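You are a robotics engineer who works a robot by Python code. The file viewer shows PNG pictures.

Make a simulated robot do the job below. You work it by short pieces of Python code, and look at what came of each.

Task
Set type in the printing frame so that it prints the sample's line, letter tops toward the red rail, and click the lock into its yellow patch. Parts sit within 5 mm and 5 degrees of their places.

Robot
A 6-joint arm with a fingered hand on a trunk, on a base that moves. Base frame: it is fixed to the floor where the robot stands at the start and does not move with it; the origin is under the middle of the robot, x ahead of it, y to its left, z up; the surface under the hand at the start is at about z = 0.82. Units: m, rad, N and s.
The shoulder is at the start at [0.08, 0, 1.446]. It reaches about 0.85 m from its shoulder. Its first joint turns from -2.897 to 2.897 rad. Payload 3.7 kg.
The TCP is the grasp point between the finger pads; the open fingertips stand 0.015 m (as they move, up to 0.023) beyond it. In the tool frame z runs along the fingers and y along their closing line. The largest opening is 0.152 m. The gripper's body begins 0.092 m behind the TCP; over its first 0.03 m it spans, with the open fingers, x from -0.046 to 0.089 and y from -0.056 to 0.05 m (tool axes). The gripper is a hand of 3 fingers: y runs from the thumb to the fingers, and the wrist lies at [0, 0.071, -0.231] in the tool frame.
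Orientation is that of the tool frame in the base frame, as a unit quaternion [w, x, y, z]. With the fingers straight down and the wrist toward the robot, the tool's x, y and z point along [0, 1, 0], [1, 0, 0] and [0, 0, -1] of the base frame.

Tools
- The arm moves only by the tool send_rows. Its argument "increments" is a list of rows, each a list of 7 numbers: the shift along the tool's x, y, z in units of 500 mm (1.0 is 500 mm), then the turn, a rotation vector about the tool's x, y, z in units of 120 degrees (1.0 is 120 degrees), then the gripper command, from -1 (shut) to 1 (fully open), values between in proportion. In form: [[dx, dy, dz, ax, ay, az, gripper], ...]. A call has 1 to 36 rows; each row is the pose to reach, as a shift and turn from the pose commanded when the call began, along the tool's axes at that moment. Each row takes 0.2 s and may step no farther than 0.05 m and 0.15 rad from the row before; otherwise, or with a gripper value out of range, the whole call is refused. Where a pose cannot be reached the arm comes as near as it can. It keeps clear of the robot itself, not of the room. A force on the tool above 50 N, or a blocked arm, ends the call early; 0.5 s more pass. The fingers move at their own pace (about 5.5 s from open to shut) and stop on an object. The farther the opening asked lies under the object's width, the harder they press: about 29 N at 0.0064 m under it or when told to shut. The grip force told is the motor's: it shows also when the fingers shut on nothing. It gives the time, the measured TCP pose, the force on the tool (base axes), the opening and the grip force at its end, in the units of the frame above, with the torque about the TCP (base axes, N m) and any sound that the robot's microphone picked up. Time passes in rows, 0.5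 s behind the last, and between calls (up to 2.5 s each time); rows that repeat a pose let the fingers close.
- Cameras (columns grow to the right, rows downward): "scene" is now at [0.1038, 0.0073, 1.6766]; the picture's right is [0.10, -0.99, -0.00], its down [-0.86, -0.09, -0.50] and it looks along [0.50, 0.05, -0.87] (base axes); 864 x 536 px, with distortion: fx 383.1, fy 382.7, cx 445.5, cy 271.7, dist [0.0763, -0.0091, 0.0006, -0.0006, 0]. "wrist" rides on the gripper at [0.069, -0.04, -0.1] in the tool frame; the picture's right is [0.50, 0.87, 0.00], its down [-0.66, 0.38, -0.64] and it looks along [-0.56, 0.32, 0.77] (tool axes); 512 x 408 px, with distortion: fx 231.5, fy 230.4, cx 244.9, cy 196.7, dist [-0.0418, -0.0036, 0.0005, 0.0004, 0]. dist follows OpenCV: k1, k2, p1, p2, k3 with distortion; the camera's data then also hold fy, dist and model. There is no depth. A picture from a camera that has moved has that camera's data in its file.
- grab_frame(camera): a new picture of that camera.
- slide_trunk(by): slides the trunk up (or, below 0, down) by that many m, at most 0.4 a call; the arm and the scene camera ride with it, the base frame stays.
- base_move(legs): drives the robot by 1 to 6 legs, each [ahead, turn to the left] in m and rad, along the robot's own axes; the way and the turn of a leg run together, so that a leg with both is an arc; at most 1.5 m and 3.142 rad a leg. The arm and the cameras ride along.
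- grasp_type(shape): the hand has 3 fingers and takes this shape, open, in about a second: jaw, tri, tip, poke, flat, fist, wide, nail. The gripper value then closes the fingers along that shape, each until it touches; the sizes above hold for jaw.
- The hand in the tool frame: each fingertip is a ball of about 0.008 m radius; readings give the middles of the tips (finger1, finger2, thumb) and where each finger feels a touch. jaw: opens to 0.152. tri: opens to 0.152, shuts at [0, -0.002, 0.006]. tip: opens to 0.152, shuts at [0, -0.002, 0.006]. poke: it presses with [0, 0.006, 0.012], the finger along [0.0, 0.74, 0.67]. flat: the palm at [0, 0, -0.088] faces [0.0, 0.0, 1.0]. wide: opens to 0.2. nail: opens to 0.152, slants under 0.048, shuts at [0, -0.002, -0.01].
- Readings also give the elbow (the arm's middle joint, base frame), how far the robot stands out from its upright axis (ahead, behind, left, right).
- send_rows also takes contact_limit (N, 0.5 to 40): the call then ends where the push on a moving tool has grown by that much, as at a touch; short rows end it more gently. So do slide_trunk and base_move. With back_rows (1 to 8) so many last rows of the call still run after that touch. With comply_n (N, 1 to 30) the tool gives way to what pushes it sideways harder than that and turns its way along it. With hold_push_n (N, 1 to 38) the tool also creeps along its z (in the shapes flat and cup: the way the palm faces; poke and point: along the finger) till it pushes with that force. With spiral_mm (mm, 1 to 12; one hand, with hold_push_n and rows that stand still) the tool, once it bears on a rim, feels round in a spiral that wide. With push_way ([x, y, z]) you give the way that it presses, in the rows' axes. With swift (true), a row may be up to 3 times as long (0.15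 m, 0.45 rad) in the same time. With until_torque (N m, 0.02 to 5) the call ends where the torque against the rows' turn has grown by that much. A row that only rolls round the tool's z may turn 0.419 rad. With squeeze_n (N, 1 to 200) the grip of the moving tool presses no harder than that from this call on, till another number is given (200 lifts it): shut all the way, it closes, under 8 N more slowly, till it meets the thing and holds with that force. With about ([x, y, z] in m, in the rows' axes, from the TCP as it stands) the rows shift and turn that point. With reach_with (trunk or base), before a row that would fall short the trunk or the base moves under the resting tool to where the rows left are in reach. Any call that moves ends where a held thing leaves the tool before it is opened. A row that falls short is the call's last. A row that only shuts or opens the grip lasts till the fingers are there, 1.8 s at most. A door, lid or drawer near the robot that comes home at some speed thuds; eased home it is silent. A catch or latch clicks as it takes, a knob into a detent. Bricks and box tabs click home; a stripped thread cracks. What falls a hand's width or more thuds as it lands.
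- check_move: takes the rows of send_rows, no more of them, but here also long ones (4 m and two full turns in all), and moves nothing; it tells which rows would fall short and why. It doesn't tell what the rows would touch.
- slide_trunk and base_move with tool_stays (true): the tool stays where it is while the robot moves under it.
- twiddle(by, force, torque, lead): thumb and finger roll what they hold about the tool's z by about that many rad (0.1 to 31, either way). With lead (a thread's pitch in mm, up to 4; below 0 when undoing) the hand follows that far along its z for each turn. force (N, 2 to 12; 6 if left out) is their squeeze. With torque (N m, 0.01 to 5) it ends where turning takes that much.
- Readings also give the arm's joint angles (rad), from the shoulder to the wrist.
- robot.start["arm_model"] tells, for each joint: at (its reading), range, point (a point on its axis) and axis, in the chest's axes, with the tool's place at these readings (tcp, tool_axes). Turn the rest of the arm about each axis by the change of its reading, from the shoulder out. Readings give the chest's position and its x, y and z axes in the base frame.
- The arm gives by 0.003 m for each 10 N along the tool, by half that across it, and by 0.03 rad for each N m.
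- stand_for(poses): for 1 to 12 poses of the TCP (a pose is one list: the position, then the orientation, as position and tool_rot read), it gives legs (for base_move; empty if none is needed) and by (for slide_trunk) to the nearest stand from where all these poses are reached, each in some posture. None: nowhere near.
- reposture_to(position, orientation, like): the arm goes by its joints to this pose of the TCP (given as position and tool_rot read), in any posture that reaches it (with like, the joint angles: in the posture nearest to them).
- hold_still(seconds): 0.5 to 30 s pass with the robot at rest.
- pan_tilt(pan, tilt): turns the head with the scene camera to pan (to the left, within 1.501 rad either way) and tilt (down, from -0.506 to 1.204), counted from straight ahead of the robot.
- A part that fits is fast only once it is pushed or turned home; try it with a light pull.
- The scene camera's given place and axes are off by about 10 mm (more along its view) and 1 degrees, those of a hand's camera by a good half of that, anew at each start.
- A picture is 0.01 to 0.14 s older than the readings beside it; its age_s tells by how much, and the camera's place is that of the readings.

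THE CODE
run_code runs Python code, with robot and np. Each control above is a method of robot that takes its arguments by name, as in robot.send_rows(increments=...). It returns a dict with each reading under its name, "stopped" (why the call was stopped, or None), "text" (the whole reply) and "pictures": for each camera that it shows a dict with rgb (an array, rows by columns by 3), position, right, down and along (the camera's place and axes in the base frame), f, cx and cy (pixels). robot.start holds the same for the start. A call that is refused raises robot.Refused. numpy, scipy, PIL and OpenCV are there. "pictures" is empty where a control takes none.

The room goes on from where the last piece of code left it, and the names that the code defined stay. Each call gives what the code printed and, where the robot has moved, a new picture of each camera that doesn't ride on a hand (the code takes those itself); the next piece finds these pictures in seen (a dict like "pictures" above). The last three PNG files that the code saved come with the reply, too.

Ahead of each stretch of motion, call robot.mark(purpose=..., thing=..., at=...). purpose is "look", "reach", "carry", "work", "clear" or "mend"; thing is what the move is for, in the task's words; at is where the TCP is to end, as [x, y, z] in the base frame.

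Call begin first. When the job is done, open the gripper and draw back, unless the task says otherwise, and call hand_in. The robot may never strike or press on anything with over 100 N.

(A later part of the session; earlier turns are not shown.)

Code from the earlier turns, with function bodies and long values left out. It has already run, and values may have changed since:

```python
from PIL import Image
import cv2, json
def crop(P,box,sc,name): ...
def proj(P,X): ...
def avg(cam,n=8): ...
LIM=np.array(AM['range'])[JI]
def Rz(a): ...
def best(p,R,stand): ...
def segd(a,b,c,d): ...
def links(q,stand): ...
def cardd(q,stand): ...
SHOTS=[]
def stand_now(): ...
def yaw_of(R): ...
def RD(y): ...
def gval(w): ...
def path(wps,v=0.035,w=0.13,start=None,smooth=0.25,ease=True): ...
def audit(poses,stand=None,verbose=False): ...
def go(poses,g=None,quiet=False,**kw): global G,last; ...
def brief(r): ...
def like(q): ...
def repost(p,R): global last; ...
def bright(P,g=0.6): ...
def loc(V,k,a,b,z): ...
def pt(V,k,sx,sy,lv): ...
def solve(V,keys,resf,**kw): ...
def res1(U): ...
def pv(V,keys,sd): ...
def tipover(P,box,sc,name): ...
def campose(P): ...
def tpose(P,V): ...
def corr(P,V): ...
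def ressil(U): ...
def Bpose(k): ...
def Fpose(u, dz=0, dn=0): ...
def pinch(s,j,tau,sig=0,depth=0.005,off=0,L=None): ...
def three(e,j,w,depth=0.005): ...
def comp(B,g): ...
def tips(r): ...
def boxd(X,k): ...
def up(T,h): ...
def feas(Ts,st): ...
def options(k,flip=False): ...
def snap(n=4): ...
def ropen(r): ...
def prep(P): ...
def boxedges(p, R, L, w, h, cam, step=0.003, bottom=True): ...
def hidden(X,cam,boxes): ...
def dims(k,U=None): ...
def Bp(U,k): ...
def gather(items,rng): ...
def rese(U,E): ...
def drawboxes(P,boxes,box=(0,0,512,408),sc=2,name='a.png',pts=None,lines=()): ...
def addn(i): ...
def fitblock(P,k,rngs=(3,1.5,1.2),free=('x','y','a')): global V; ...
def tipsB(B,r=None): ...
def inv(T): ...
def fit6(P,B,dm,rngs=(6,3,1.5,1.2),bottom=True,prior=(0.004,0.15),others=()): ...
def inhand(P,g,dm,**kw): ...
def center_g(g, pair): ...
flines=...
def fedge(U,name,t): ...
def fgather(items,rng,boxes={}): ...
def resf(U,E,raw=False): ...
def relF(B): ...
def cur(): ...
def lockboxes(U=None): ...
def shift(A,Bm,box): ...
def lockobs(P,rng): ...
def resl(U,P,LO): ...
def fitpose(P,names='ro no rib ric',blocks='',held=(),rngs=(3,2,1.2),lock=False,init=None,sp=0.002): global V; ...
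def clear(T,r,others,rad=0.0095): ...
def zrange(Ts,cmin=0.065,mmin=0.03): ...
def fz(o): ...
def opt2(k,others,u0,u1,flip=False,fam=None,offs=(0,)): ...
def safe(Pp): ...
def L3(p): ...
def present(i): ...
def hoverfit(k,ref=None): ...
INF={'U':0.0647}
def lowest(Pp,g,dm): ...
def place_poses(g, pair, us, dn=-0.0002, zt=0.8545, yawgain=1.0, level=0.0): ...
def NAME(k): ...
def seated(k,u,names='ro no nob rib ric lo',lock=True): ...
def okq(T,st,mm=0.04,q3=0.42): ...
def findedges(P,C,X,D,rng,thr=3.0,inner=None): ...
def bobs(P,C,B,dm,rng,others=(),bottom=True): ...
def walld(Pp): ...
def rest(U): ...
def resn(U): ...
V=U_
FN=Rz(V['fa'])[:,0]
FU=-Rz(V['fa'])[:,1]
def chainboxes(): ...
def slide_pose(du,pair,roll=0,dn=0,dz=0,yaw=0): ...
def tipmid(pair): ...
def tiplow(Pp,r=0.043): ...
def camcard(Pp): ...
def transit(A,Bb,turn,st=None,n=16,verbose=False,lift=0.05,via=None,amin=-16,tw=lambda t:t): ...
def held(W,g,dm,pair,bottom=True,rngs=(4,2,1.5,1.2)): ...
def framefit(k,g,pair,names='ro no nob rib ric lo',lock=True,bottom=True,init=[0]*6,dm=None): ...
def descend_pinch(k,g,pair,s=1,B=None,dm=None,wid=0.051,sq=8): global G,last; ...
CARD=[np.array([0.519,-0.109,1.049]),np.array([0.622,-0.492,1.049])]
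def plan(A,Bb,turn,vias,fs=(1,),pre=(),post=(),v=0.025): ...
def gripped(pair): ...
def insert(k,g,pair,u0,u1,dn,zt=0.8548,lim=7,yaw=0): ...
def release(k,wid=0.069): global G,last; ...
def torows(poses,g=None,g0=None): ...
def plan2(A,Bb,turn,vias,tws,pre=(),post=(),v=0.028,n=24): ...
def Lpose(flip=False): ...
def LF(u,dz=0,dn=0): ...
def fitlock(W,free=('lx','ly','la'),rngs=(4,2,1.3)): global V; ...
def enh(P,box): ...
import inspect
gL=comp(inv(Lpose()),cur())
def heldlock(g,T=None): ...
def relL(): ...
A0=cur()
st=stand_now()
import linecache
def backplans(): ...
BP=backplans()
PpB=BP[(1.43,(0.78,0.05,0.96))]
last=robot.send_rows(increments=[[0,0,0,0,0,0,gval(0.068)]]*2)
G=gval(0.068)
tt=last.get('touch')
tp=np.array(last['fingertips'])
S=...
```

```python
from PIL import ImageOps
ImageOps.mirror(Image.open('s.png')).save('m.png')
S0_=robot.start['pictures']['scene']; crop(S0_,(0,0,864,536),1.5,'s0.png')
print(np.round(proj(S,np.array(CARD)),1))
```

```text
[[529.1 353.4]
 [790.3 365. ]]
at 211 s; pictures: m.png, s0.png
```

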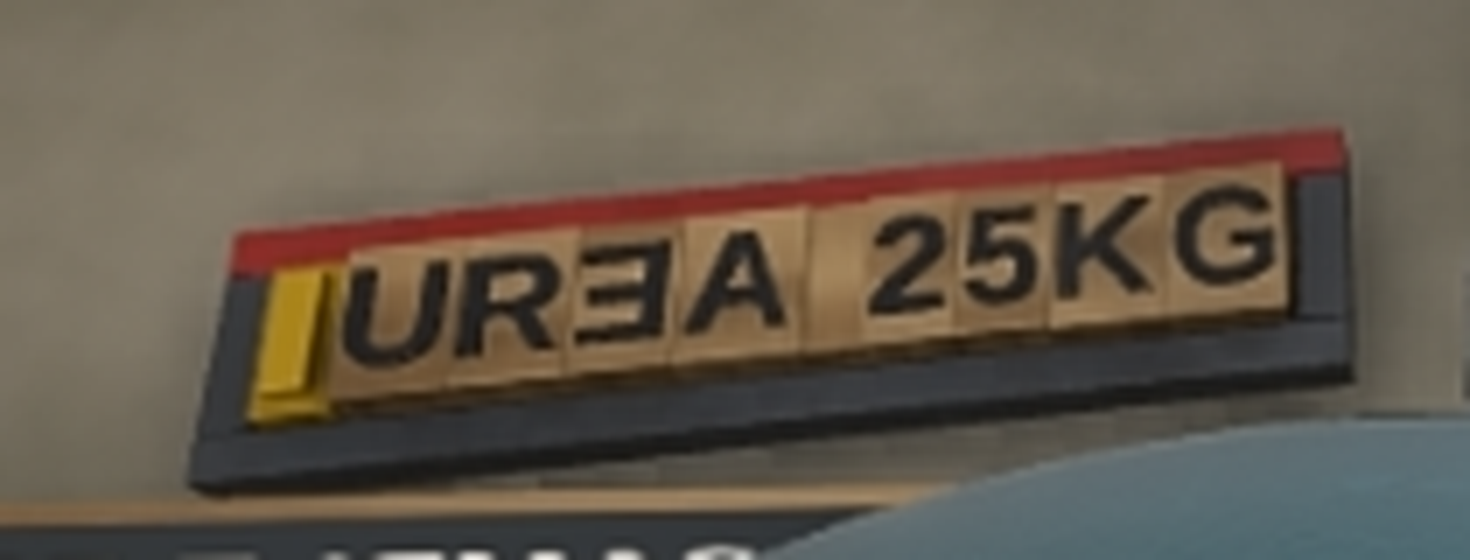

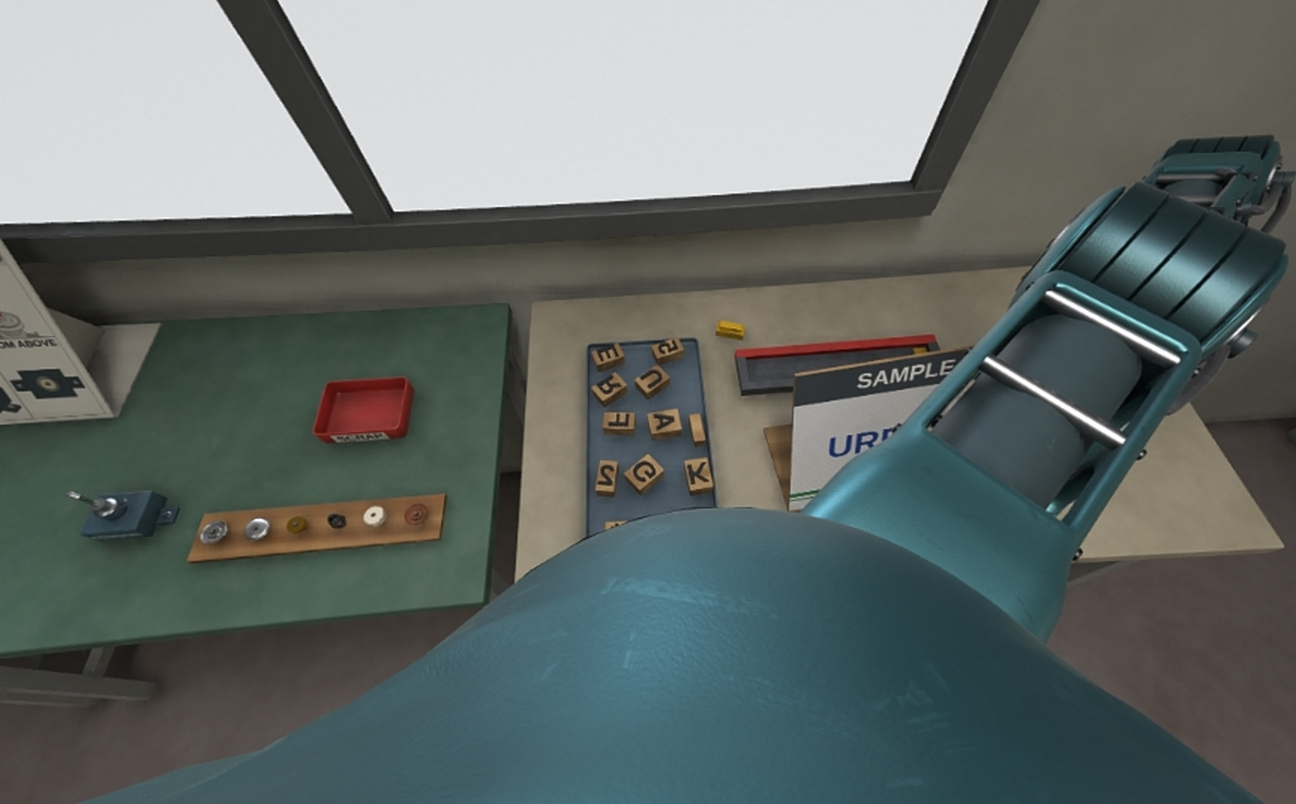

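```python
S=avg('scene',24)
# top view of the line, as it would print
us=np.arange(0.335,-0.02,-0.00025); ns=np.arange(0.05,-0.05,-0.00025); O=Fpose(0)[0]
X=O+us[None,:,None]*FU+ns[:,None,None]*FN; uv=proj(S,X.reshape(-1,3)).reshape(len(ns),len(us),2).astype(np.float32)
Image.fromarray(cv2.remap(S['rgb'],uv[...,0]+4,uv[...,1]-7,cv2.INTER_LANCZOS4)).save('m.png')
crop(bright(SHOTS[55]),(270,150,390,260),8,'w.png')
print({k:np.round(np.array(dims(k))*1000,1).tolist() for k in INF})
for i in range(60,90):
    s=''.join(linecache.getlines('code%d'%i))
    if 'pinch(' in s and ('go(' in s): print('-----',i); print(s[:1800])
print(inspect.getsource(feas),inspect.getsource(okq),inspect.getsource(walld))
```

```text
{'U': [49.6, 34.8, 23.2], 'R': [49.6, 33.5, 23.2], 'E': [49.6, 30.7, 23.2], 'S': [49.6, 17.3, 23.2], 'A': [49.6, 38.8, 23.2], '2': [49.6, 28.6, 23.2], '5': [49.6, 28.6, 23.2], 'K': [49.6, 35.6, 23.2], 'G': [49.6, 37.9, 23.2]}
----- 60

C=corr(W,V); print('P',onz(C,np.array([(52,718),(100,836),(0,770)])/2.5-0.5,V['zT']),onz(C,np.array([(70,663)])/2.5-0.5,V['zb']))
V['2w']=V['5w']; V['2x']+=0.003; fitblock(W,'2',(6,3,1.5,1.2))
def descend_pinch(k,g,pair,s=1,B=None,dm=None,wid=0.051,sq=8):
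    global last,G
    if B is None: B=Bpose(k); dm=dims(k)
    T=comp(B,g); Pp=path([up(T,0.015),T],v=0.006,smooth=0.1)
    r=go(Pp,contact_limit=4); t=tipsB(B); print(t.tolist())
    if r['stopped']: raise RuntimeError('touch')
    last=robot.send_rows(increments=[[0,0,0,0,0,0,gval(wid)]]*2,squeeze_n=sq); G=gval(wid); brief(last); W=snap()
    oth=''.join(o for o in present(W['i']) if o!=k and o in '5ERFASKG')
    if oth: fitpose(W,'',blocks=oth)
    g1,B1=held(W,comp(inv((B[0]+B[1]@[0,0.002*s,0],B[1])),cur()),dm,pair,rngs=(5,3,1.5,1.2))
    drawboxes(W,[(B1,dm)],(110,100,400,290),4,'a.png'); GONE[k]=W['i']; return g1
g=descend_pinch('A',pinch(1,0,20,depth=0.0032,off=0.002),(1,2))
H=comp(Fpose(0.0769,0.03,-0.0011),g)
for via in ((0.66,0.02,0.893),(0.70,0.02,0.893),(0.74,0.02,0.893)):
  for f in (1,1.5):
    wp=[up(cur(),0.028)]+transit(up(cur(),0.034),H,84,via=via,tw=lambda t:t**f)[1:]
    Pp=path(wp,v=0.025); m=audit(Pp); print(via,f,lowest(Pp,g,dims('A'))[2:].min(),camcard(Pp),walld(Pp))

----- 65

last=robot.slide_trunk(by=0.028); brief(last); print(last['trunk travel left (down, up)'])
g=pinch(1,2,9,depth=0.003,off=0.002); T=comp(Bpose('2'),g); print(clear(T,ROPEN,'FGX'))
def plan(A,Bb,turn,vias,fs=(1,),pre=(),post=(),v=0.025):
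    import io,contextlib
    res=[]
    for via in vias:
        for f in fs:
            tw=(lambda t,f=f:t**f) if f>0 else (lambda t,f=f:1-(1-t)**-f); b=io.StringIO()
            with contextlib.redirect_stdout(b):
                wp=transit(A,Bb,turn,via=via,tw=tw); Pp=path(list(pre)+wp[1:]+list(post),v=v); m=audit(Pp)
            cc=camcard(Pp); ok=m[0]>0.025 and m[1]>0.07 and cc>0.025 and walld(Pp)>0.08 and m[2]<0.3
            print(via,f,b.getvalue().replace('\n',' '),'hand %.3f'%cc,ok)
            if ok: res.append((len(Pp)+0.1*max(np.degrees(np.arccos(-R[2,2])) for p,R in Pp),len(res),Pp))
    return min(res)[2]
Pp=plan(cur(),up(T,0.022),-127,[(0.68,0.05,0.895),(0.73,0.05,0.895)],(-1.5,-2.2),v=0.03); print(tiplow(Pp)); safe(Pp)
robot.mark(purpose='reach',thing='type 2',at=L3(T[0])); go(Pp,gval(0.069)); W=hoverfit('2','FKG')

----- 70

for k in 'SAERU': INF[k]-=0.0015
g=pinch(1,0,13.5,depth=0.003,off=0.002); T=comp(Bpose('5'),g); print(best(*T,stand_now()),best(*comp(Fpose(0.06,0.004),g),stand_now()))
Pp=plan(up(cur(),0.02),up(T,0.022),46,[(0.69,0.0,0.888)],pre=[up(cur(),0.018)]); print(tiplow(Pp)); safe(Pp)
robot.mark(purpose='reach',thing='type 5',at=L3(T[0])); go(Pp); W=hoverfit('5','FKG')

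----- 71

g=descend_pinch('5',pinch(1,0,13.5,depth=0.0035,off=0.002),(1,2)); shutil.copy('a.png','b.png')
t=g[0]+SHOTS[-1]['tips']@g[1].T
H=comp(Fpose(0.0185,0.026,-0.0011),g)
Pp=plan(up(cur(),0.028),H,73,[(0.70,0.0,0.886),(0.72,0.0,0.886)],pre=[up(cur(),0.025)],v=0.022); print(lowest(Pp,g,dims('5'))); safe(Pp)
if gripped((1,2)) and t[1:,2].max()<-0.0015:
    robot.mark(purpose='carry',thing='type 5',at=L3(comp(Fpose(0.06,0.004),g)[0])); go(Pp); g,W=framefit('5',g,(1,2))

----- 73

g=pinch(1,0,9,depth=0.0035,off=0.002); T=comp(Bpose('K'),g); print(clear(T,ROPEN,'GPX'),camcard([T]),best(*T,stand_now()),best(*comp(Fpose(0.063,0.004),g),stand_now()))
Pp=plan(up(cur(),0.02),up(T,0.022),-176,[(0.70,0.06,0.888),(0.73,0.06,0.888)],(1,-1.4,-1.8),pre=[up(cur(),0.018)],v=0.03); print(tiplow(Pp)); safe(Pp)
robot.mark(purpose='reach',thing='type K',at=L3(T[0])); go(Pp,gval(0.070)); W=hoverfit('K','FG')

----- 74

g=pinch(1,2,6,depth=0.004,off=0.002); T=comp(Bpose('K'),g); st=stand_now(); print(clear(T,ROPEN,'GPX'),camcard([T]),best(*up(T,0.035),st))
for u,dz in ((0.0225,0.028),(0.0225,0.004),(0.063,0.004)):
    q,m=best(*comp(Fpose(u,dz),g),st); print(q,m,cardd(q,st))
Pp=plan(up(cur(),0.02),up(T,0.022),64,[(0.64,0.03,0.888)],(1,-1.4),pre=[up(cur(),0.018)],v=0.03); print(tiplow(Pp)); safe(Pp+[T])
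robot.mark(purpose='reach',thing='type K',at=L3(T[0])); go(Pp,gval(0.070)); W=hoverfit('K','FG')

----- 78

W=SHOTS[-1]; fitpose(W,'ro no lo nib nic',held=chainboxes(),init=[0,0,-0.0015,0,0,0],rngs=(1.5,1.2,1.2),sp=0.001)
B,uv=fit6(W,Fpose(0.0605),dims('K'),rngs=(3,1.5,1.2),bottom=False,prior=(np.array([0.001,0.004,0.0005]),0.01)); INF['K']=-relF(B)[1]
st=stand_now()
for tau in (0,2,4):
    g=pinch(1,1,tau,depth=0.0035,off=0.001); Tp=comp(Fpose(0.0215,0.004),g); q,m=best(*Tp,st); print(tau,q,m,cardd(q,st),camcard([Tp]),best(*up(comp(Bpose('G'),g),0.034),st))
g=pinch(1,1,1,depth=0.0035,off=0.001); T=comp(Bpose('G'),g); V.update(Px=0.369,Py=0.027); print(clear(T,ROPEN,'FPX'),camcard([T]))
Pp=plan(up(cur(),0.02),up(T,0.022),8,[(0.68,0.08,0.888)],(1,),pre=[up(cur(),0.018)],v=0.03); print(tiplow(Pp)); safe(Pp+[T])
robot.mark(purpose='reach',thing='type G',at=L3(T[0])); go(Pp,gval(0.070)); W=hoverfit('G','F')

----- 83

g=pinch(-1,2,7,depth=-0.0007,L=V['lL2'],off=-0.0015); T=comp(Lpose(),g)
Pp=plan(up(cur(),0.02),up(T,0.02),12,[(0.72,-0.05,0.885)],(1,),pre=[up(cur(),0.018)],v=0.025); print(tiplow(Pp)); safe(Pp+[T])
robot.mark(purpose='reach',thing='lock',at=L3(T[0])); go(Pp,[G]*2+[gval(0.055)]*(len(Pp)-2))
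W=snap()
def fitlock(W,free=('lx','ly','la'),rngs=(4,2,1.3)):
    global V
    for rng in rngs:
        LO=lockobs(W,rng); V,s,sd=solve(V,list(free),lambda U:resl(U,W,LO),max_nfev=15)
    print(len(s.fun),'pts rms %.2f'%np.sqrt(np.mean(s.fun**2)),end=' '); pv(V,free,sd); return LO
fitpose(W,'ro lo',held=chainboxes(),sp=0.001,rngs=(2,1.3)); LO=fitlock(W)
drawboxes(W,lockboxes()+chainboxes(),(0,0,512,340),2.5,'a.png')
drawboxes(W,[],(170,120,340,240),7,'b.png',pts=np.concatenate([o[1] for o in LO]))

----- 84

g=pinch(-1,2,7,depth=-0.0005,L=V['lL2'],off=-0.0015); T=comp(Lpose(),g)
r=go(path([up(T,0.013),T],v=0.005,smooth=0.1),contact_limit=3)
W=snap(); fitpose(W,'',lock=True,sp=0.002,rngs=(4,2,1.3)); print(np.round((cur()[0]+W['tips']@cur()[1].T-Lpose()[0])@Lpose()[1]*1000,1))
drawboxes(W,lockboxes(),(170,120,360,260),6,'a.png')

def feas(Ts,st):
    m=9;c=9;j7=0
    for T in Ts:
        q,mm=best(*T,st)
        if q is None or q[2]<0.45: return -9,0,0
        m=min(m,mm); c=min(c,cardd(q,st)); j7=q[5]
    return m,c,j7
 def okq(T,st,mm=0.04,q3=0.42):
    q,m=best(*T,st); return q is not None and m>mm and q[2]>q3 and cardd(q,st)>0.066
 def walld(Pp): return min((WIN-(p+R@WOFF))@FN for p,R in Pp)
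at 211 s; pictures: m.png, w.png
```

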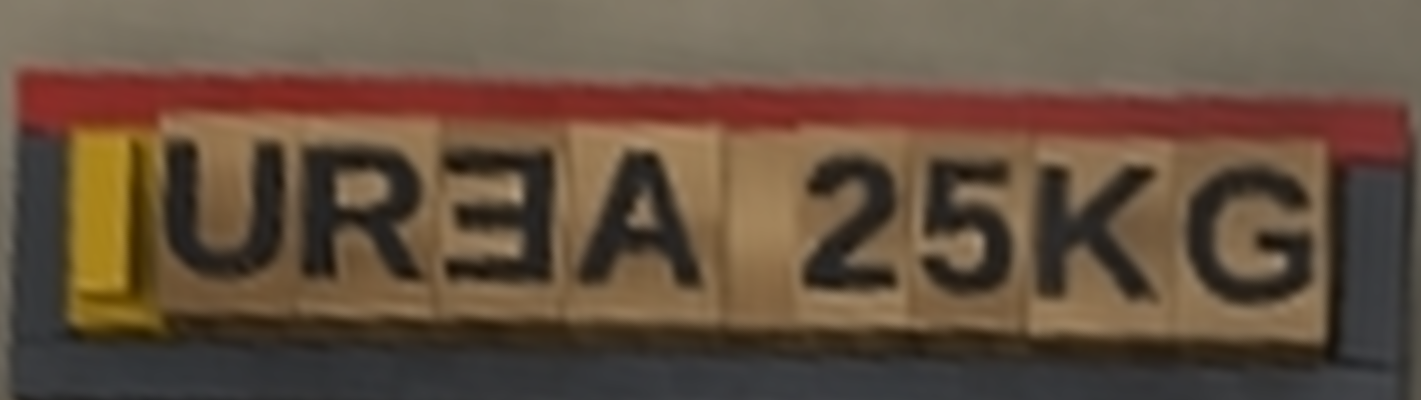

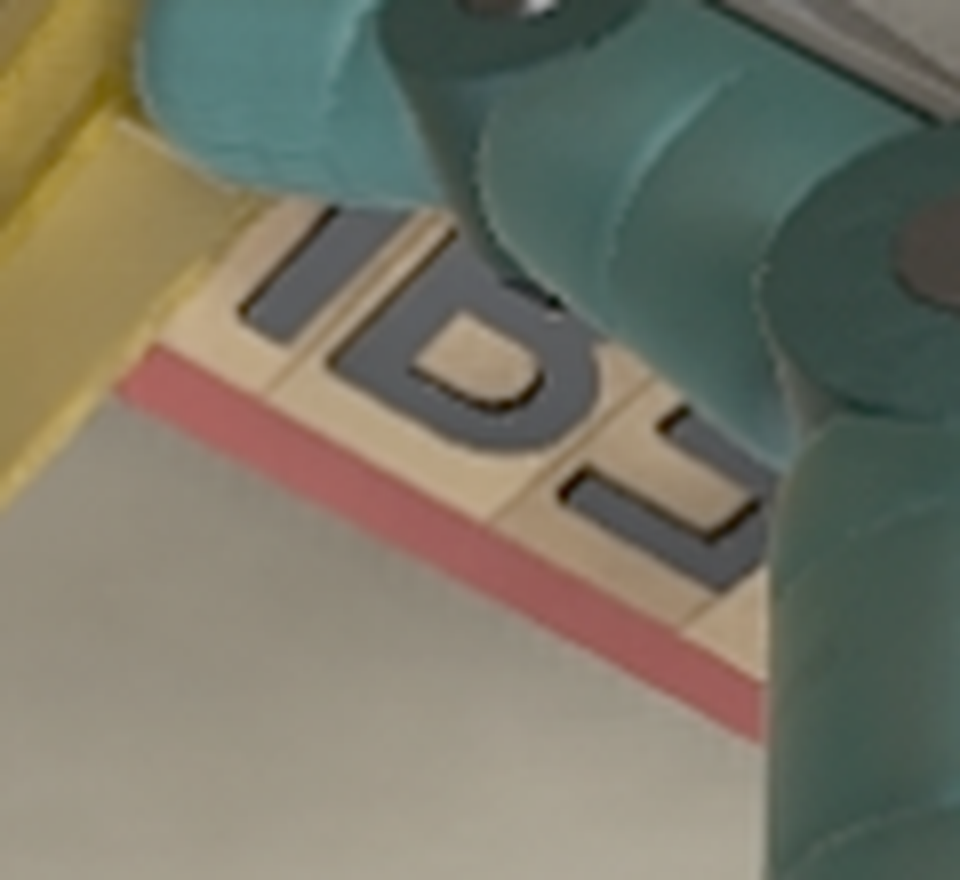

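```python
for k in 'K52SAERU': INF[k]-=0.0023
INF['G']-=0.0003
st=stand_now(); print(st,{k:round(v*1000,1) for k,v in INF.items()})
def flip(B): return (B[0],B[1]@Rz(np.pi))
def rep(T,s):
    q,m=best(*T,s)
    if q is None: return 'far'
    return 'yaw %.0f q %s m %.2f card %.3f hand %.3f wall %.3f'%(yaw_of(T[1]),np.round(q,2).tolist(),m,cardd(q,s),camcard([T]),walld([T]))
for z in (1.431,1.46):
  s_=(*st[:3],z); print('trunk',z)
  for j in range(3):
    for sg in (1,-1):
        g=pinch(sg,j,15,depth=0.0012,off=0)
        for dz in (0,0.032): print(j,sg,dz,rep(comp(Fpose(INF['E'],dz),g),s_))
print('lock spots')
for u,n in [(0.28,0.09),(0.25,0.09),(0.2,0.09),(0.15,0.09),(0.37,0.0),(0.37,-0.02)]:
    for ya in (0,30,60):
        B=LF(u,V['zt']-V['fb'],n); B=(B[0],Rz(np.radians(ya))@B[1]); print(u,n,ya,rep(comp(B,gL),st))
```

```text
(0.1901, -0.0626, np.float64(0.19125729880591513), 1.4309) {'U': 272.8, 'R': 238.6, 'E': 206.5, 'S': 143.7, 'A': 171.8, '2': 120.7, '5': 92.1, 'K': 60.0, 'G': np.float64(22.6)}
trunk 1.431
0 1 0 far
0 1 0.032 far
0 -1 0 yaw 219 q [0.74, 0.41, 1.16, 0.5, -1.21, 1.73] m 0.79 card 0.048 hand 0.062 wall 0.285
0 -1 0.032 yaw 219 q [0.74, 0.4, 1.29, 0.48, -1.32, 1.79] m 0.68 card 0.065 hand 0.064 wall 0.285
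1 1 0 yaw 161 q [0.77, 0.46, 1.08, 0.35, -1.03, 2.9] m 0.11 card 0.051 hand 0.059 wall 0.285
1 1 0.032 yaw 161 q [0.77, 0.45, 1.22, 0.33, -1.15, 2.95] m 0.06 card 0.069 hand 0.060 wall 0.285
1 -1 0 far
1 -1 0.032 far
2 1 0 far
2 1 0.032 far
2 -1 0 yaw 100 q [0.46, 0.42, 1.04, -0.95, -1.15, -1.73] m 0.85 card 0.038 hand 0.060 wall 0.224
2 -1 0.032 yaw 100 q [0.46, 0.39, 1.2, -0.91, -1.23, -1.85] m 0.77 card 0.048 hand 0.047 wall 0.224
trunk 1.46
0 1 0 far
0 1 0.032 far
0 -1 0 yaw 219 q [0.74, 0.43, 1.01, 0.53, -1.1, 1.66] m 0.90 card 0.060 hand 0.062 wall 0.285
0 -1 0.032 yaw 219 q [0.74, 0.41, 1.17, 0.5, -1.22, 1.74] m 0.78 card 0.078 hand 0.064 wall 0.285
1 1 0 yaw 161 q [0.77, 0.49, 0.92, 0.38, -0.91, 2.84] m 0.16 card 0.063 hand 0.059 wall 0.285
1 1 0.032 yaw 161 q [0.77, 0.46, 1.09, 0.35, -1.04, 2.9] m 0.10 card 0.082 hand 0.060 wall 0.285
1 -1 0 far
1 -1 0.032 far
2 1 0 far
2 1 0.032 far
2 -1 0 yaw 100 q [0.46, 0.46, 0.86, -1.01, -1.07, -1.6] m 0.83 card 0.060 hand 0.060 wall 0.224
2 -1 0.032 yaw 100 q [0.46, 0.41, 1.06, -0.95, -1.16, -1.75] m 0.85 card 0.068 hand 0.047 wall 0.224
lock spots
0.28 0.09 0 far
0.28 0.09 30 far
0.28 0.09 60 far
0.25 0.09 0 far
0.25 0.09 30 far
0.25 0.09 60 far
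0.2 0.09 0 far
0.2 0.09 30 yaw 130 q [0.48, 0.73, 0.47, -0.77, -0.62, -2.04] m 0.44 card 0.099 hand 0.161 wall 0.175
0.2 0.09 60 yaw 160 q [0.56, 0.63, 0.67, 0.03, -0.48, 3.1] m -0.10 card 0.073 hand 0.149 wall 0.205
0.15 0.09 0 far
0.15 0.09 30 yaw 130 q [0.38, 0.59, 0.76, -0.71, -0.79, -2.08] m 0.72 card 0.074 hand 0.166 wall 0.175
0.15 0.09 60 yaw 160 q [0.47, 0.51, 0.9, -0.1, -0.59, -3.0] m -0.00 card 0.054 hand 0.154 wall 0.205
0.37 0.0 0 far
0.37 0.0 30 far
0.37 0.0 60 far
0.37 -0.02 0 far
0.37 -0.02 30 far
0.37 -0.02 60 far
at 211 s; pictures: none, as the robot has not moved
```

```python
for j in range(3):
    for sg in (1,-1):
        g=pinch(sg,j,15,depth=0.0012,off=0); T=comp(Fpose(INF['E'],0),g); o=[]
        for z in np.arange(1.30,1.4751,0.0125):
            s_=(*st[:3],z); q,m=best(*T,s_)
            if q is not None and q[2]>0.38: o.append('%.3f:q3 %.2f m%.2f c%d'%(z,q[2],m,cardd(q,s_)*1000)); q7=q[5]
        print(j,sg,'yaw %.0f q7 %.2f hand %.3f wall %.3f'%(yaw_of(T[1]),q7,camcard([T]),walld([T])),o[-4:])
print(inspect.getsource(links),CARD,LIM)
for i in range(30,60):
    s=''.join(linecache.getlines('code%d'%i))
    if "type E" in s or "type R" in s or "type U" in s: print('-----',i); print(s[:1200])
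```

```text
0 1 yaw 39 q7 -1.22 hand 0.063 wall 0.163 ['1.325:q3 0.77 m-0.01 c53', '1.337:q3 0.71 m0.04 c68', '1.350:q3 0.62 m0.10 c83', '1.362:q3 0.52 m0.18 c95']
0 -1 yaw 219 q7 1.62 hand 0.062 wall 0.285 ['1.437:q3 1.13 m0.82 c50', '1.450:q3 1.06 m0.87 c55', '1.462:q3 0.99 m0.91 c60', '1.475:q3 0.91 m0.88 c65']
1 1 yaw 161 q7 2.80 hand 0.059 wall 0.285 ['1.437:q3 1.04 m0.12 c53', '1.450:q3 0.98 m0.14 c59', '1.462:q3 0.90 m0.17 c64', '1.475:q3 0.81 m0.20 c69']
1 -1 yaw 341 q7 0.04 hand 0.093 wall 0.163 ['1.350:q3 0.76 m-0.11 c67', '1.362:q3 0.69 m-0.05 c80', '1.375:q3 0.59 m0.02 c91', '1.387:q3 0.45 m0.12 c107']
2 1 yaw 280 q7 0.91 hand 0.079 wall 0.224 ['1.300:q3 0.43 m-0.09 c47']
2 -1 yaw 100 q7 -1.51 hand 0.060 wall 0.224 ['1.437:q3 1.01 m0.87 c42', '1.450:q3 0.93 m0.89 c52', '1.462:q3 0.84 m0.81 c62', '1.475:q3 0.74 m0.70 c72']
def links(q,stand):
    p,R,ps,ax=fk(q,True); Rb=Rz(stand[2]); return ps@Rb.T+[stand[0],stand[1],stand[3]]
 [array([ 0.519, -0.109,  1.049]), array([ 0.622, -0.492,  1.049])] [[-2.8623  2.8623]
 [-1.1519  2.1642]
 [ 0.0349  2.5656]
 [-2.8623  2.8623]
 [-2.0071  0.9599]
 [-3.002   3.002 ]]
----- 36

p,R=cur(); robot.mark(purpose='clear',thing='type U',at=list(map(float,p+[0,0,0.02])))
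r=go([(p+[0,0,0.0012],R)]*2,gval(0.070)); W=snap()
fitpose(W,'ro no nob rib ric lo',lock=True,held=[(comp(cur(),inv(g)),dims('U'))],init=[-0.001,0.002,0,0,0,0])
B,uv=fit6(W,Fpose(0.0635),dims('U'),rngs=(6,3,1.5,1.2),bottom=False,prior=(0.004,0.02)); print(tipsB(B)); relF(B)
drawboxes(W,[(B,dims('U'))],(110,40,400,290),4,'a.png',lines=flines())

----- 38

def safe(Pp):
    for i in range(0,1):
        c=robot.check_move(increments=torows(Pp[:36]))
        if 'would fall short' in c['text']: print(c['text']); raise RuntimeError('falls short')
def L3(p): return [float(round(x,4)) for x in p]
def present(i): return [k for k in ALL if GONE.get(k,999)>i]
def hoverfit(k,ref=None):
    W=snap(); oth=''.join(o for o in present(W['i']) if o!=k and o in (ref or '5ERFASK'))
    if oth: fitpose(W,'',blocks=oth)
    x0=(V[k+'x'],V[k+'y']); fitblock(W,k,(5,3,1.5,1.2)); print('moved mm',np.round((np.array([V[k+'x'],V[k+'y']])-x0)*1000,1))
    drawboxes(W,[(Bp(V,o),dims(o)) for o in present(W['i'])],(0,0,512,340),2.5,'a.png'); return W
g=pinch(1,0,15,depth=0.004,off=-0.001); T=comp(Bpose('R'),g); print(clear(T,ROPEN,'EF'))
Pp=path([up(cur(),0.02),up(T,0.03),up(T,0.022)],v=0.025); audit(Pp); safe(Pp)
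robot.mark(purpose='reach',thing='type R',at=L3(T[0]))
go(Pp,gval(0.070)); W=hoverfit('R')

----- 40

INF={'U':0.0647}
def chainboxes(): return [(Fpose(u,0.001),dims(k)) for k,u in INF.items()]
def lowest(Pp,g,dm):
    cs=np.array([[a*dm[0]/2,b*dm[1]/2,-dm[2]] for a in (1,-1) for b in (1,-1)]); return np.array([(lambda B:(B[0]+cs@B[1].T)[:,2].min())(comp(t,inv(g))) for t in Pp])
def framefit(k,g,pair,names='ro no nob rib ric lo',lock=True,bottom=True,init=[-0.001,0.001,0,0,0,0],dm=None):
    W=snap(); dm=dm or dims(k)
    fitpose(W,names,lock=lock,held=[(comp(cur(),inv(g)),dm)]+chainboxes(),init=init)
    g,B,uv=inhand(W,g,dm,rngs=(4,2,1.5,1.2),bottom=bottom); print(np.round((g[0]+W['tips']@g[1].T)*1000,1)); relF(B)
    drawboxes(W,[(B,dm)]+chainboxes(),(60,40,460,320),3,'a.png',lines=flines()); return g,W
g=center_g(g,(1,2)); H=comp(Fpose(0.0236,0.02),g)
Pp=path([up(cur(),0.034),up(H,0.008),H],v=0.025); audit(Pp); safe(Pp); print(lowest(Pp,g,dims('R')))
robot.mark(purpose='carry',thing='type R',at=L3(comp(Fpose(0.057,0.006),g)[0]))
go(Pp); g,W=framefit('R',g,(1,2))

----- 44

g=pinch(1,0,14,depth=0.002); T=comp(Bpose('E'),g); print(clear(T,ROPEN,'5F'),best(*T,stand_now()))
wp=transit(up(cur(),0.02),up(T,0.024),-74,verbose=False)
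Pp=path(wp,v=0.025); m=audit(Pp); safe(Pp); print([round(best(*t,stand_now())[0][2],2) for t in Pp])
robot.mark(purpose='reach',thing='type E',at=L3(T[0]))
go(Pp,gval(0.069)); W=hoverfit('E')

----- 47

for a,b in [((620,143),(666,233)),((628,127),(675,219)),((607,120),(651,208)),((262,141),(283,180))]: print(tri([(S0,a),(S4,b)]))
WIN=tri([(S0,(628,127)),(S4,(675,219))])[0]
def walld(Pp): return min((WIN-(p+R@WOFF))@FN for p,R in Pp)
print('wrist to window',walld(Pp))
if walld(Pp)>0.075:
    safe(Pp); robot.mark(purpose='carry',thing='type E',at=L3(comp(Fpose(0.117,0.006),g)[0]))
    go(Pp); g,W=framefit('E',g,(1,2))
at 211 s; pictures: none, as the robot has not moved
```

```python
def cparts(q,s):
    ps=links(q,s); return np.round([segd(ps[1],ps[2],*CARD),segd(ps[2],ps[3],*CARD),segd(ps[3],ps[4],*CARD),segd(ps[4],ps[5],*CARD)],3)
o=[]
for P in SHOTS:
    l=P.get('last')
    if not l or 'chest position' not in l: continue
    c=l['chest position']; a=l['chest axes'][0]; s_=(c[0],c[1],np.arctan2(a[1],a[0]),c[2]); q=np.delete(l['joint angles'],2)
    o.append((round(cardd(q,s_),3),P['i'],cparts(q,s_).tolist(),c[2],l['elbow']))
for x in sorted(o)[:6]: print(x)
s_=(*st[:3],1.477)
for sg,j in ((-1,0),(1,1),(-1,2)):
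    q,m=best(*comp(Fpose(INF['E']+0.003,0.001),pinch(sg,j,15,depth=0.0012)),s_); print(sg,j,cparts(q,s_),np.round(links(q,s_),3).tolist())
print('lock spots')
for u,n,ya in [(0.30,0.08,0),(0.30,0.07,30),(0.28,0.08,0),(0.25,0.08,0),(0.12,0.085,0),(0.12,0.085,30),(0.05,0.085,0),(0.05,0.085,30),(0.355,0.0,0)]:
    B=LF(u,V['zt']-V['fb'],n); B=(B[0],Rz(np.radians(ya))@B[1]); T=comp(B,gL); o=[]
    for z in np.arange(1.30,1.4751,0.0125):
        s_=(*st[:3],z); q,m=best(*T,s_)
        if q is not None and q[2]>0.4 and m>0.05 and cardd(q,s_)>0.066: o.append((round(float(z),3),int(cardd(q,s_)*1000)))
    print(u,n,ya,o[:1],o[-1:])
```

```text
(np.float64(0.079), 50, [0.214, 0.13, 0.079, 0.108], 1.4767, [0.3367, -0.0483, 1.1392])
(np.float64(0.08), 45, [0.155, 0.084, 0.08, 0.145], 1.4749, [0.4351, -0.0956, 1.1822])
(np.float64(0.082), 36, [0.155, 0.085, 0.082, 0.146], 1.4746, [0.4341, -0.0967, 1.1815])
(np.float64(0.085), 37, [0.163, 0.093, 0.085, 0.139], 1.4746, [0.4651, -0.1212, 1.2024])
(np.float64(0.085), 38, [0.164, 0.093, 0.085, 0.139], 1.4746, [0.4651, -0.1212, 1.2024])
(np.float64(0.088), 46, [0.168, 0.097, 0.088, 0.137], 1.4767, [0.4668, -0.1211, 1.2056])
-1 0 [0.17  0.099 0.068 0.086] [[0.269, -0.047, 1.575], [0.269, -0.047, 1.477], [0.425, -0.143, 1.187], [0.489, -0.182, 1.135], [0.637, -0.273, 1.097], [0.674, -0.258, 1.04]]
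1 1 [0.176 0.104 0.071 0.085] [[0.269, -0.047, 1.575], [0.269, -0.047, 1.477], [0.437, -0.158, 1.199], [0.497, -0.197, 1.144], [0.64, -0.291, 1.097], [0.68, -0.293, 1.04]]
-1 2 [0.159 0.083 0.076 0.138] [[0.269, -0.047, 1.575], [0.269, -0.047, 1.477], [0.456, -0.099, 1.194], [0.519, -0.117, 1.132], [0.68, -0.161, 1.07], [0.69, -0.218, 1.03]]
lock spots
0.3 0.08 0 [] []
0.3 0.07 30 [(1.375, 73)] [(1.375, 73)]
0.28 0.08 0 [(1.325, 73)] [(1.325, 73)]
0.25 0.08 0 [(1.35, 78)] [(1.362, 99)]
0.12 0.085 0 [(1.387, 76)] [(1.425, 111)]
0.12 0.085 30 [(1.437, 68)] [(1.475, 114)]
0.05 0.085 0 [(1.337, 66)] [(1.437, 125)]
0.05 0.085 30 [(1.3, 82)] [(1.475, 110)]
0.355 0.0 0 [] []
at 211 s; pictures: none, as the robot has not moved
```

```python
_stand_now=stand_now
def at_trunk(z,f):
    global stand_now
    s_=(*_stand_now()[:3],z); stand_now=lambda:s_
    try: return f()
    finally: stand_now=_stand_now
def chk(Pp):
    audit(Pp); s_=stand_now(); print('   hand %.3f wall %.3f q3min %.2f'%(camcard(Pp),walld(Pp),min((lambda q:q[2] if q is not None else -9)(best(*T,s_)[0]) for T in Pp)))
ZLO=1.36
SPOT=LF(0.24,V['zt']-V['fb'],0.083); TS=comp(SPOT,gL); TL=comp(LF(0.3038,0.0008,-0.0003),gL)
gE=pinch(1,0,15.5,depth=0.0012,off=0.002); TE1=comp(Fpose(INF['E']),gE); TE2=comp(flip(Fpose(INF['E']+0.003)),gE)
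print(rep(TS,(*st[:3],ZLO))); print(rep(TE1,(*st[:3],ZLO))); print(rep(TE2,(*st[:3],1.477)))
print('S3'); at_trunk(1.431,lambda:chk(path([up(TL,0.035),up(TS,0.073)],v=0.02,start=TL)))
print('S5'); at_trunk(ZLO,lambda:chk(path([up(TS,0.03),up(TE1,0.02)],v=0.02,start=TS)))
print('S6',[round(camcard([up(TE1,h)]),3) for h in (0,0.03,0.06,0.09,0.117)])
def s7(via,f):
    tw=(lambda t:t**f) if f>0 else (lambda t:1-(1-t)**-f)
    wp=transit(up(TE1,0.119),up(TE2,0.036),-180,via=via,tw=tw); Pp=path(wp[1:],v=0.02,start=wp[0]); chk(Pp); return Pp
for via in [None,(0.74,-0.25,0.98),(0.74,-0.2,0.96),(0.76,-0.15,0.94)]:
    print('S7',via); at_trunk(1.477,lambda:s7(via,1))
print(TE1[0],TE2[0],TS[0])
```

```text
yaw 100 q [0.5, 0.85, 0.52, -0.83, -1.08, -1.75] m 0.48 card 0.092 hand 0.138 wall 0.141
yaw 39 q [0.61, 0.88, 0.54, -0.43, -1.85, -1.23] m 0.16 card 0.093 hand 0.063 wall 0.163
yaw 219 q [0.74, 0.46, 0.89, 0.55, -1.02, 1.6] m 0.85 card 0.067 hand 0.062 wall 0.285
S3
rows 9 margin 0.50 card 0.087 jump 0.15
   hand 0.040 wall 0.141 q3min 0.54
S5
rows 11 margin 0.05 card 0.077 jump 0.12
   hand 0.055 wall 0.134 q3min 0.62
S6 [np.float64(0.063), np.float64(0.051), np.float64(0.041), np.float64(0.044), np.float64(0.058)]
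S7 None
turn -180 lean [0, 1, 1, 1, 0, 0, 0, 0, 0, 0, 0, 0, 0, 0, 0, 0] OK
rows 26 margin 0.04 card 0.088 jump 0.13
   hand 0.043 wall 0.165 q3min 0.45
S7 (0.74, -0.25, 0.98)
turn -180 lean [26, 30, 32, 32, 31, 28, 23, 19, 16, 13, 10, 8, 6, 4, 2, 0] OK
rows 29 margin 0.01 card 0.088 jump 0.27
   hand 0.027 wall 0.176 q3min 0.79
S7 (0.74, -0.2, 0.96)
turn -180 lean [0, 1, 1, 0, -1, -2, -3, -2, -1, 0, 0, 0, 0, 0, 0, 0] OK
rows 26 margin 0.04 card 0.088 jump 0.13
   hand 0.060 wall 0.163 q3min 0.44
S7 (0.76, -0.15, 0.94)
turn -180 lean [0, 1, 1, 1, 0, 0, 0, 0, 0, 0, 0, 0, 0, 0, 0, 0] OK
rows 26 margin 0.05 card 0.088 jump 0.14
   hand 0.061 wall 0.160 q3min 0.43
[ 0.6954 -0.2512  0.8646] [ 0.702  -0.2896  0.8646] [ 0.7886 -0.3039  0.8523]
at 211 s; pictures: none, as the robot has not moved
```

```python
T0=cur(); Th=up(TL,0.022); Tb=up(TL,0.034)
Tm=((Tb[0]+T0[0])/2+[0.035,-0.04,0.012],Rz(np.radians(17))@TL[1])
Pp=path([Tm,Tb,Th],v=0.028); chk(Pp); print(np.round(tiplow(Pp),3)); safe(Pp)
robot.mark(purpose='mend',thing='lock',at=L3(TL[0])); go(Pp,gval(0.060))
def seatedlock(B): return [((B[0]-B[1][:,2]*(V['lh2']-V['lh']),B[1]),(V['lL'],V['lw'],V['lh'])),(B,(V['lL2'],V['lw2'],V['lh2']-V['lh']))]
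LB=seatedlock(LF(0.3038,0.0008,-0.0003))
W=snap(8); fitpose(W,'ro no nob Ro',held=LB+chainboxes(),init=[0]*6,rngs=(4,2.5,1.5,1.2)); relL()
drawboxes(W,LB+[(Fpose(INF[k]),dims(k)) for k in 'URE'],(190,85,390,285),5,'a.png',lines=flines())
```

```text
rows 18 margin 0.59 card 0.084 jump 0.10
   hand 0.040 wall 0.150 q3min 0.71
[0.939 0.937 0.935 0.933 0.931 0.929 0.927 0.925 0.923 0.921 0.915 0.909 0.903 0.897 0.891 0.885 0.878 0.867]
stopped: None | yaw 99.7 | t: 214.8 | position: [0.7137, -0.3815, 0.8863] | ft_force: [0.4, 0.6, -0.3] | torque: [0.0, 0.02, 0.02] | gripper_width: 0.0603 | finger_force: 0.1 | fingertips: [[0.0336, 0.019, 0.0055], [-0.0327, 0.0193, 0.0056], [0.0002, -0.0386, 0.0057]] | joint angles: [0.695, 0.675, 0.0, 0.724, -0.764, -0.976, -1.936] | joints allow a turn about the tool's z of: [0.349, -0.698] | chest position: [0.19, -0.0626, 1.4309]
  err mm [-3.6 -0.6  0.4] deg [ 0.13  0.18 -0.07]
shot 61 cam-read mm [ 2.   3.4 -0.2]
pose fix 46 0 52 pts rms 0.22 [ 0.6 -0.3 -0.2  0.7  0.  -2. ]
lock in frame: n -3.3 u 304.2 dz 23.1 rot [ 0.2  0.2 -0.2]
at 215 s; pictures: scene, a.png
```

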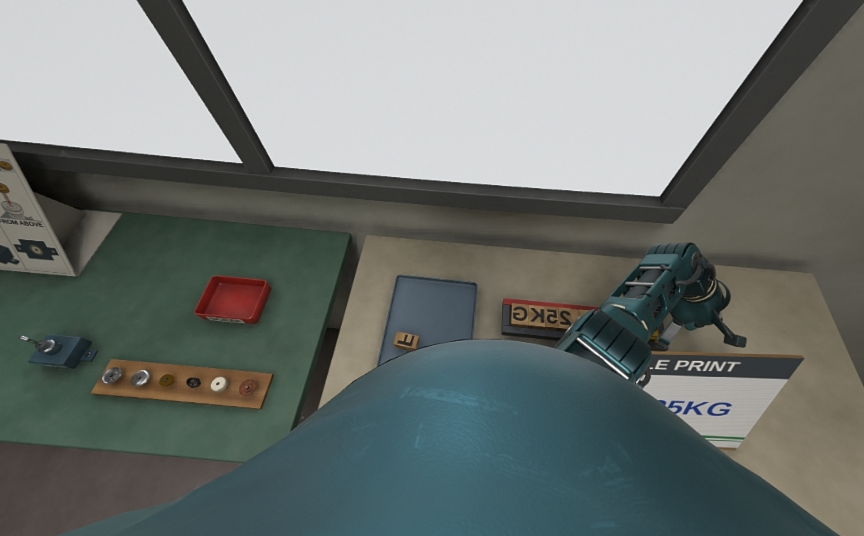

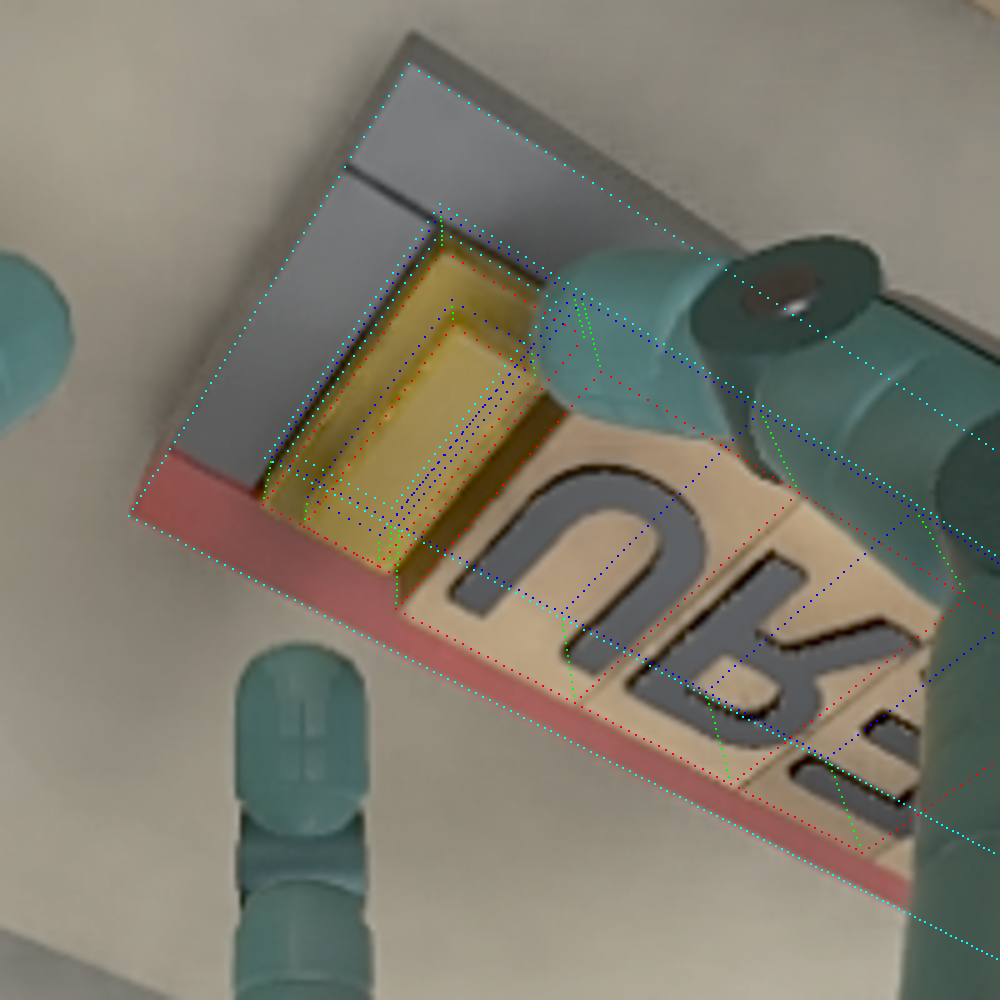

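```python
TL1=comp(LF(0.3046,0.0004,-0.0003),gL)
Pp=path([up(TL1,0.013),TL1],v=0.005,smooth=0.1); go(Pp,contact_limit=3)
W=snap(8); fitpose(W,'ro no nob Ro',held=LB+chainboxes(),init=[0,0,-0.001,0,0,0],rngs=(4,2.5,1.5,1.2)); relL()
drawboxes(W,LB+[(Fpose(INF[k]),dims(k)) for k in 'URE'],(190,85,390,285),5,'a.png',lines=flines())
```

```text
stopped: None | yaw 99.7 | t: 216.3 | position: [0.7181, -0.381, 0.8637] | ft_force: [0.0, 0.4, 0.5] | torque: [-0.03, -0.01, -0.01] | gripper_width: 0.0603 | finger_force: 0.0 | fingertips: [[0.0336, 0.019, 0.0055], [-0.0327, 0.0193, 0.0056], [0.0002, -0.0386, 0.0057]] | joint angles: [0.691, 0.771, 0.0, 0.433, -0.876, -0.843, -1.752] | joints allow a turn about the tool's z of: [0.0, -0.698] | chest position: [0.1902, -0.0626, 1.4309]
  err mm [0.7 0.6 0.2] deg [ 0.13  0.18 -0.07]
shot 62 cam-read mm [0.2 0.9 0.3]
pose fix 33 0 39 pts rms 0.23 [-1.3 -0.5 -0.7  0.   0.3 -1.7]
lock in frame: n -0.9 u 304.3 dz -0.1 rot [ 0.2  0.2 -0.2]
at 216 s; pictures: scene, a.png
```

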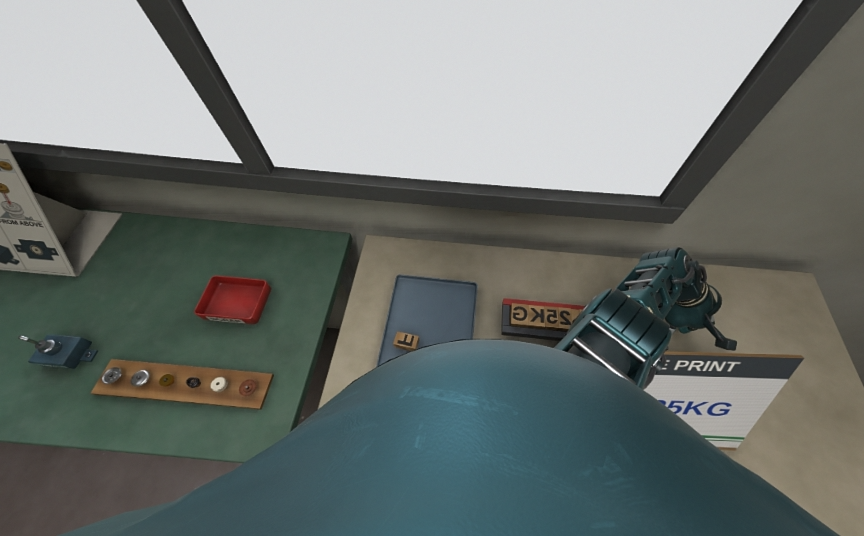

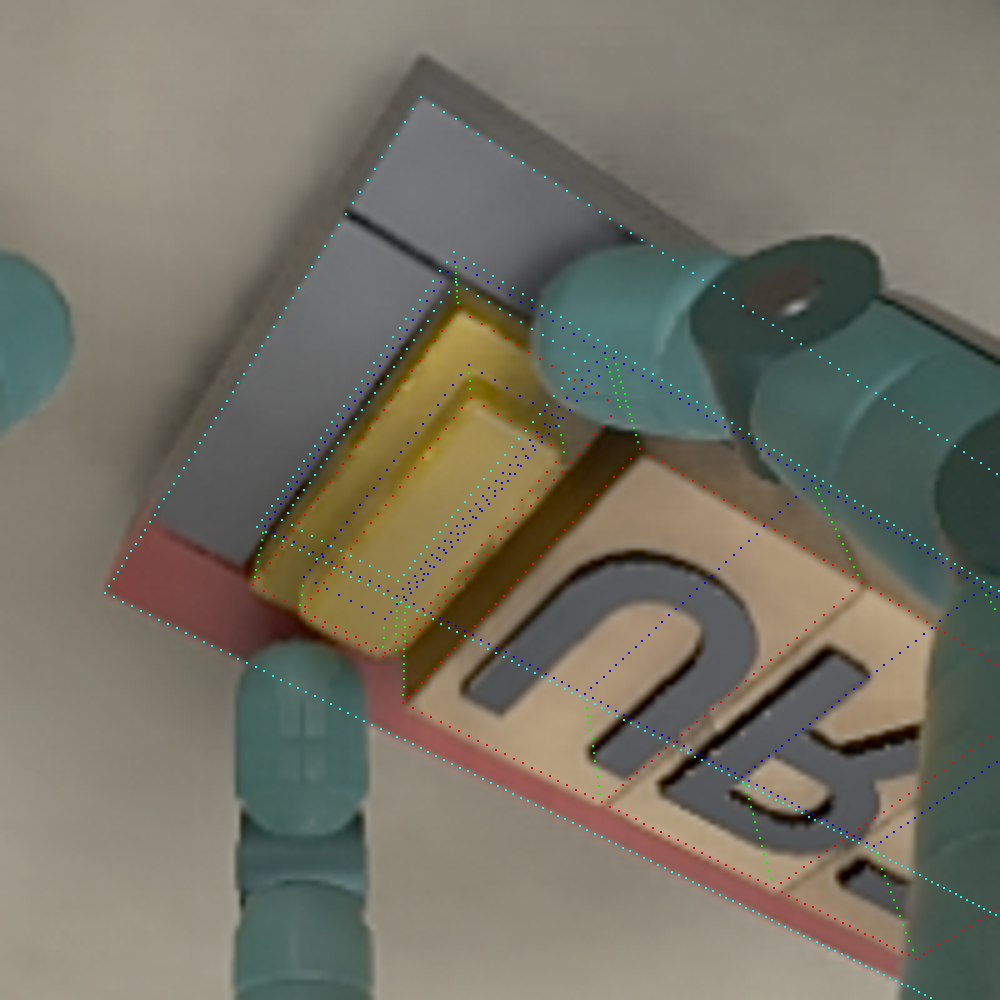

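```python
T=(cur()[0]+FN*0.0005+[0,0,0.0003],cur()[1])
go([T]*3,[gval(0.0385)]+[gval(0.033)]*2,squeeze_n=16)
if gripped((0,1)):
    T0=cur(); robot.mark(purpose='mend',thing='lock',at=L3(T0[0]+[0,0,0.01]))
    go([up(T0,h) for h in np.arange(0.0015,0.0106,0.0015)],contact_limit=12); print(last['text'][:300])
W=snap(8); fitpose(W,'ro no nob Ro',held=LB+chainboxes(),init=[-0.001,0,-0.001,0,0,0],rngs=(4,2.5,1.5,1.2)); relL()
drawboxes(W,heldlock(gL)+[(Fpose(INF[k]),dims(k)) for k in 'URE'],(190,85,390,285),5,'a.png',lines=flines())
```

```text
stopped: None | yaw 99.7 | t: 222.9 | position: [0.7182, -0.3801, 0.864] | ft_force: [-1.3, -0.5, 1.2] | mean force: [-0.08, 0.07, 0.97] | torque: [-0.01, 0.02, 0.05] | gripper_width: 0.0418 | finger_force: 15.9 | fingertips: [[0.0293, 0.0151, 0.0054], [-0.028, 0.0164, 0.0057], [0.0003, -0.0141, 0.0002]] | touch: [[0.0256, 0.0205, 0.0147], [-0.0233, 0.0203, 0.0147], -] | joint angles: [0.691, 0.784, 0.0, 0.407, -0.885, -0.834, -1.738] | joints allow a turn about the tool's z of: [0.0, -0.698] | chest position: [0.1899, -0.0625, 1.4309]
  err mm [0.9 1.3 0.7] deg [-0.01  0.1   0.09]
[[0.0256, 0.0205, 0.0147], [-0.0233, 0.0203, 0.0147], None]
stopped: None | yaw 99.7 | t: 224.9 | position: [0.7188, -0.3804, 0.8733] | ft_force: [0.3, -0.1, -1.1] | torque: [-0.04, -0.03, -0.01] | gripper_width: 0.0418 | finger_force: 16.0 | fingertips: [[0.0285, 0.0167, 0.006], [-0.028, 0.0164, 0.0057], [0.0003, -0.0141, 0.0002]] | touch: [[0.0249, 0.0202, 0.0156], [-0.0255, 0.0201, 0.0145], -] | joint angles: [0.689, 0.724, 0.0, 0.572, -0.822, -0.904, -1.84] | joints allow a turn about the tool's z of: [0.175, -0.698] | chest position: [0.1898, -0.0624, 1.4309] | heard: pop
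  err mm [ 0.6 -0.3 -1.2] deg [-0.21 -0.25  0.01]
t: 224.9
position: [0.7188, -0.3804, 0.8733]
tool_rot: [0.005, -0.084, 0.995, -0.061]
ft_force: [0.3, -0.1, -1.1]
torque: [-0.04, -0.03, -0.01]
gripper_width: 0.0418
finger_force: 16.0
shape: jaw
fingertips: [[0.0285, 0.0167, 0.006], [-0.028, 0.0164, 0.0057], [0.0003, -0.0141, 0.0002]]
touch: [[0.02
shot 63 cam-read mm [-0.1  1.8  0.6]
pose fix 41 0 47 pts rms 0.23 [-0.9 -0.9  0.4  0.4  0.1 -1. ]
lock in frame: n 0.3 u 304.3 dz 10.6 rot [-0.1  0.1 -0.1]
at 229 s; pictures: scene, a.png
```

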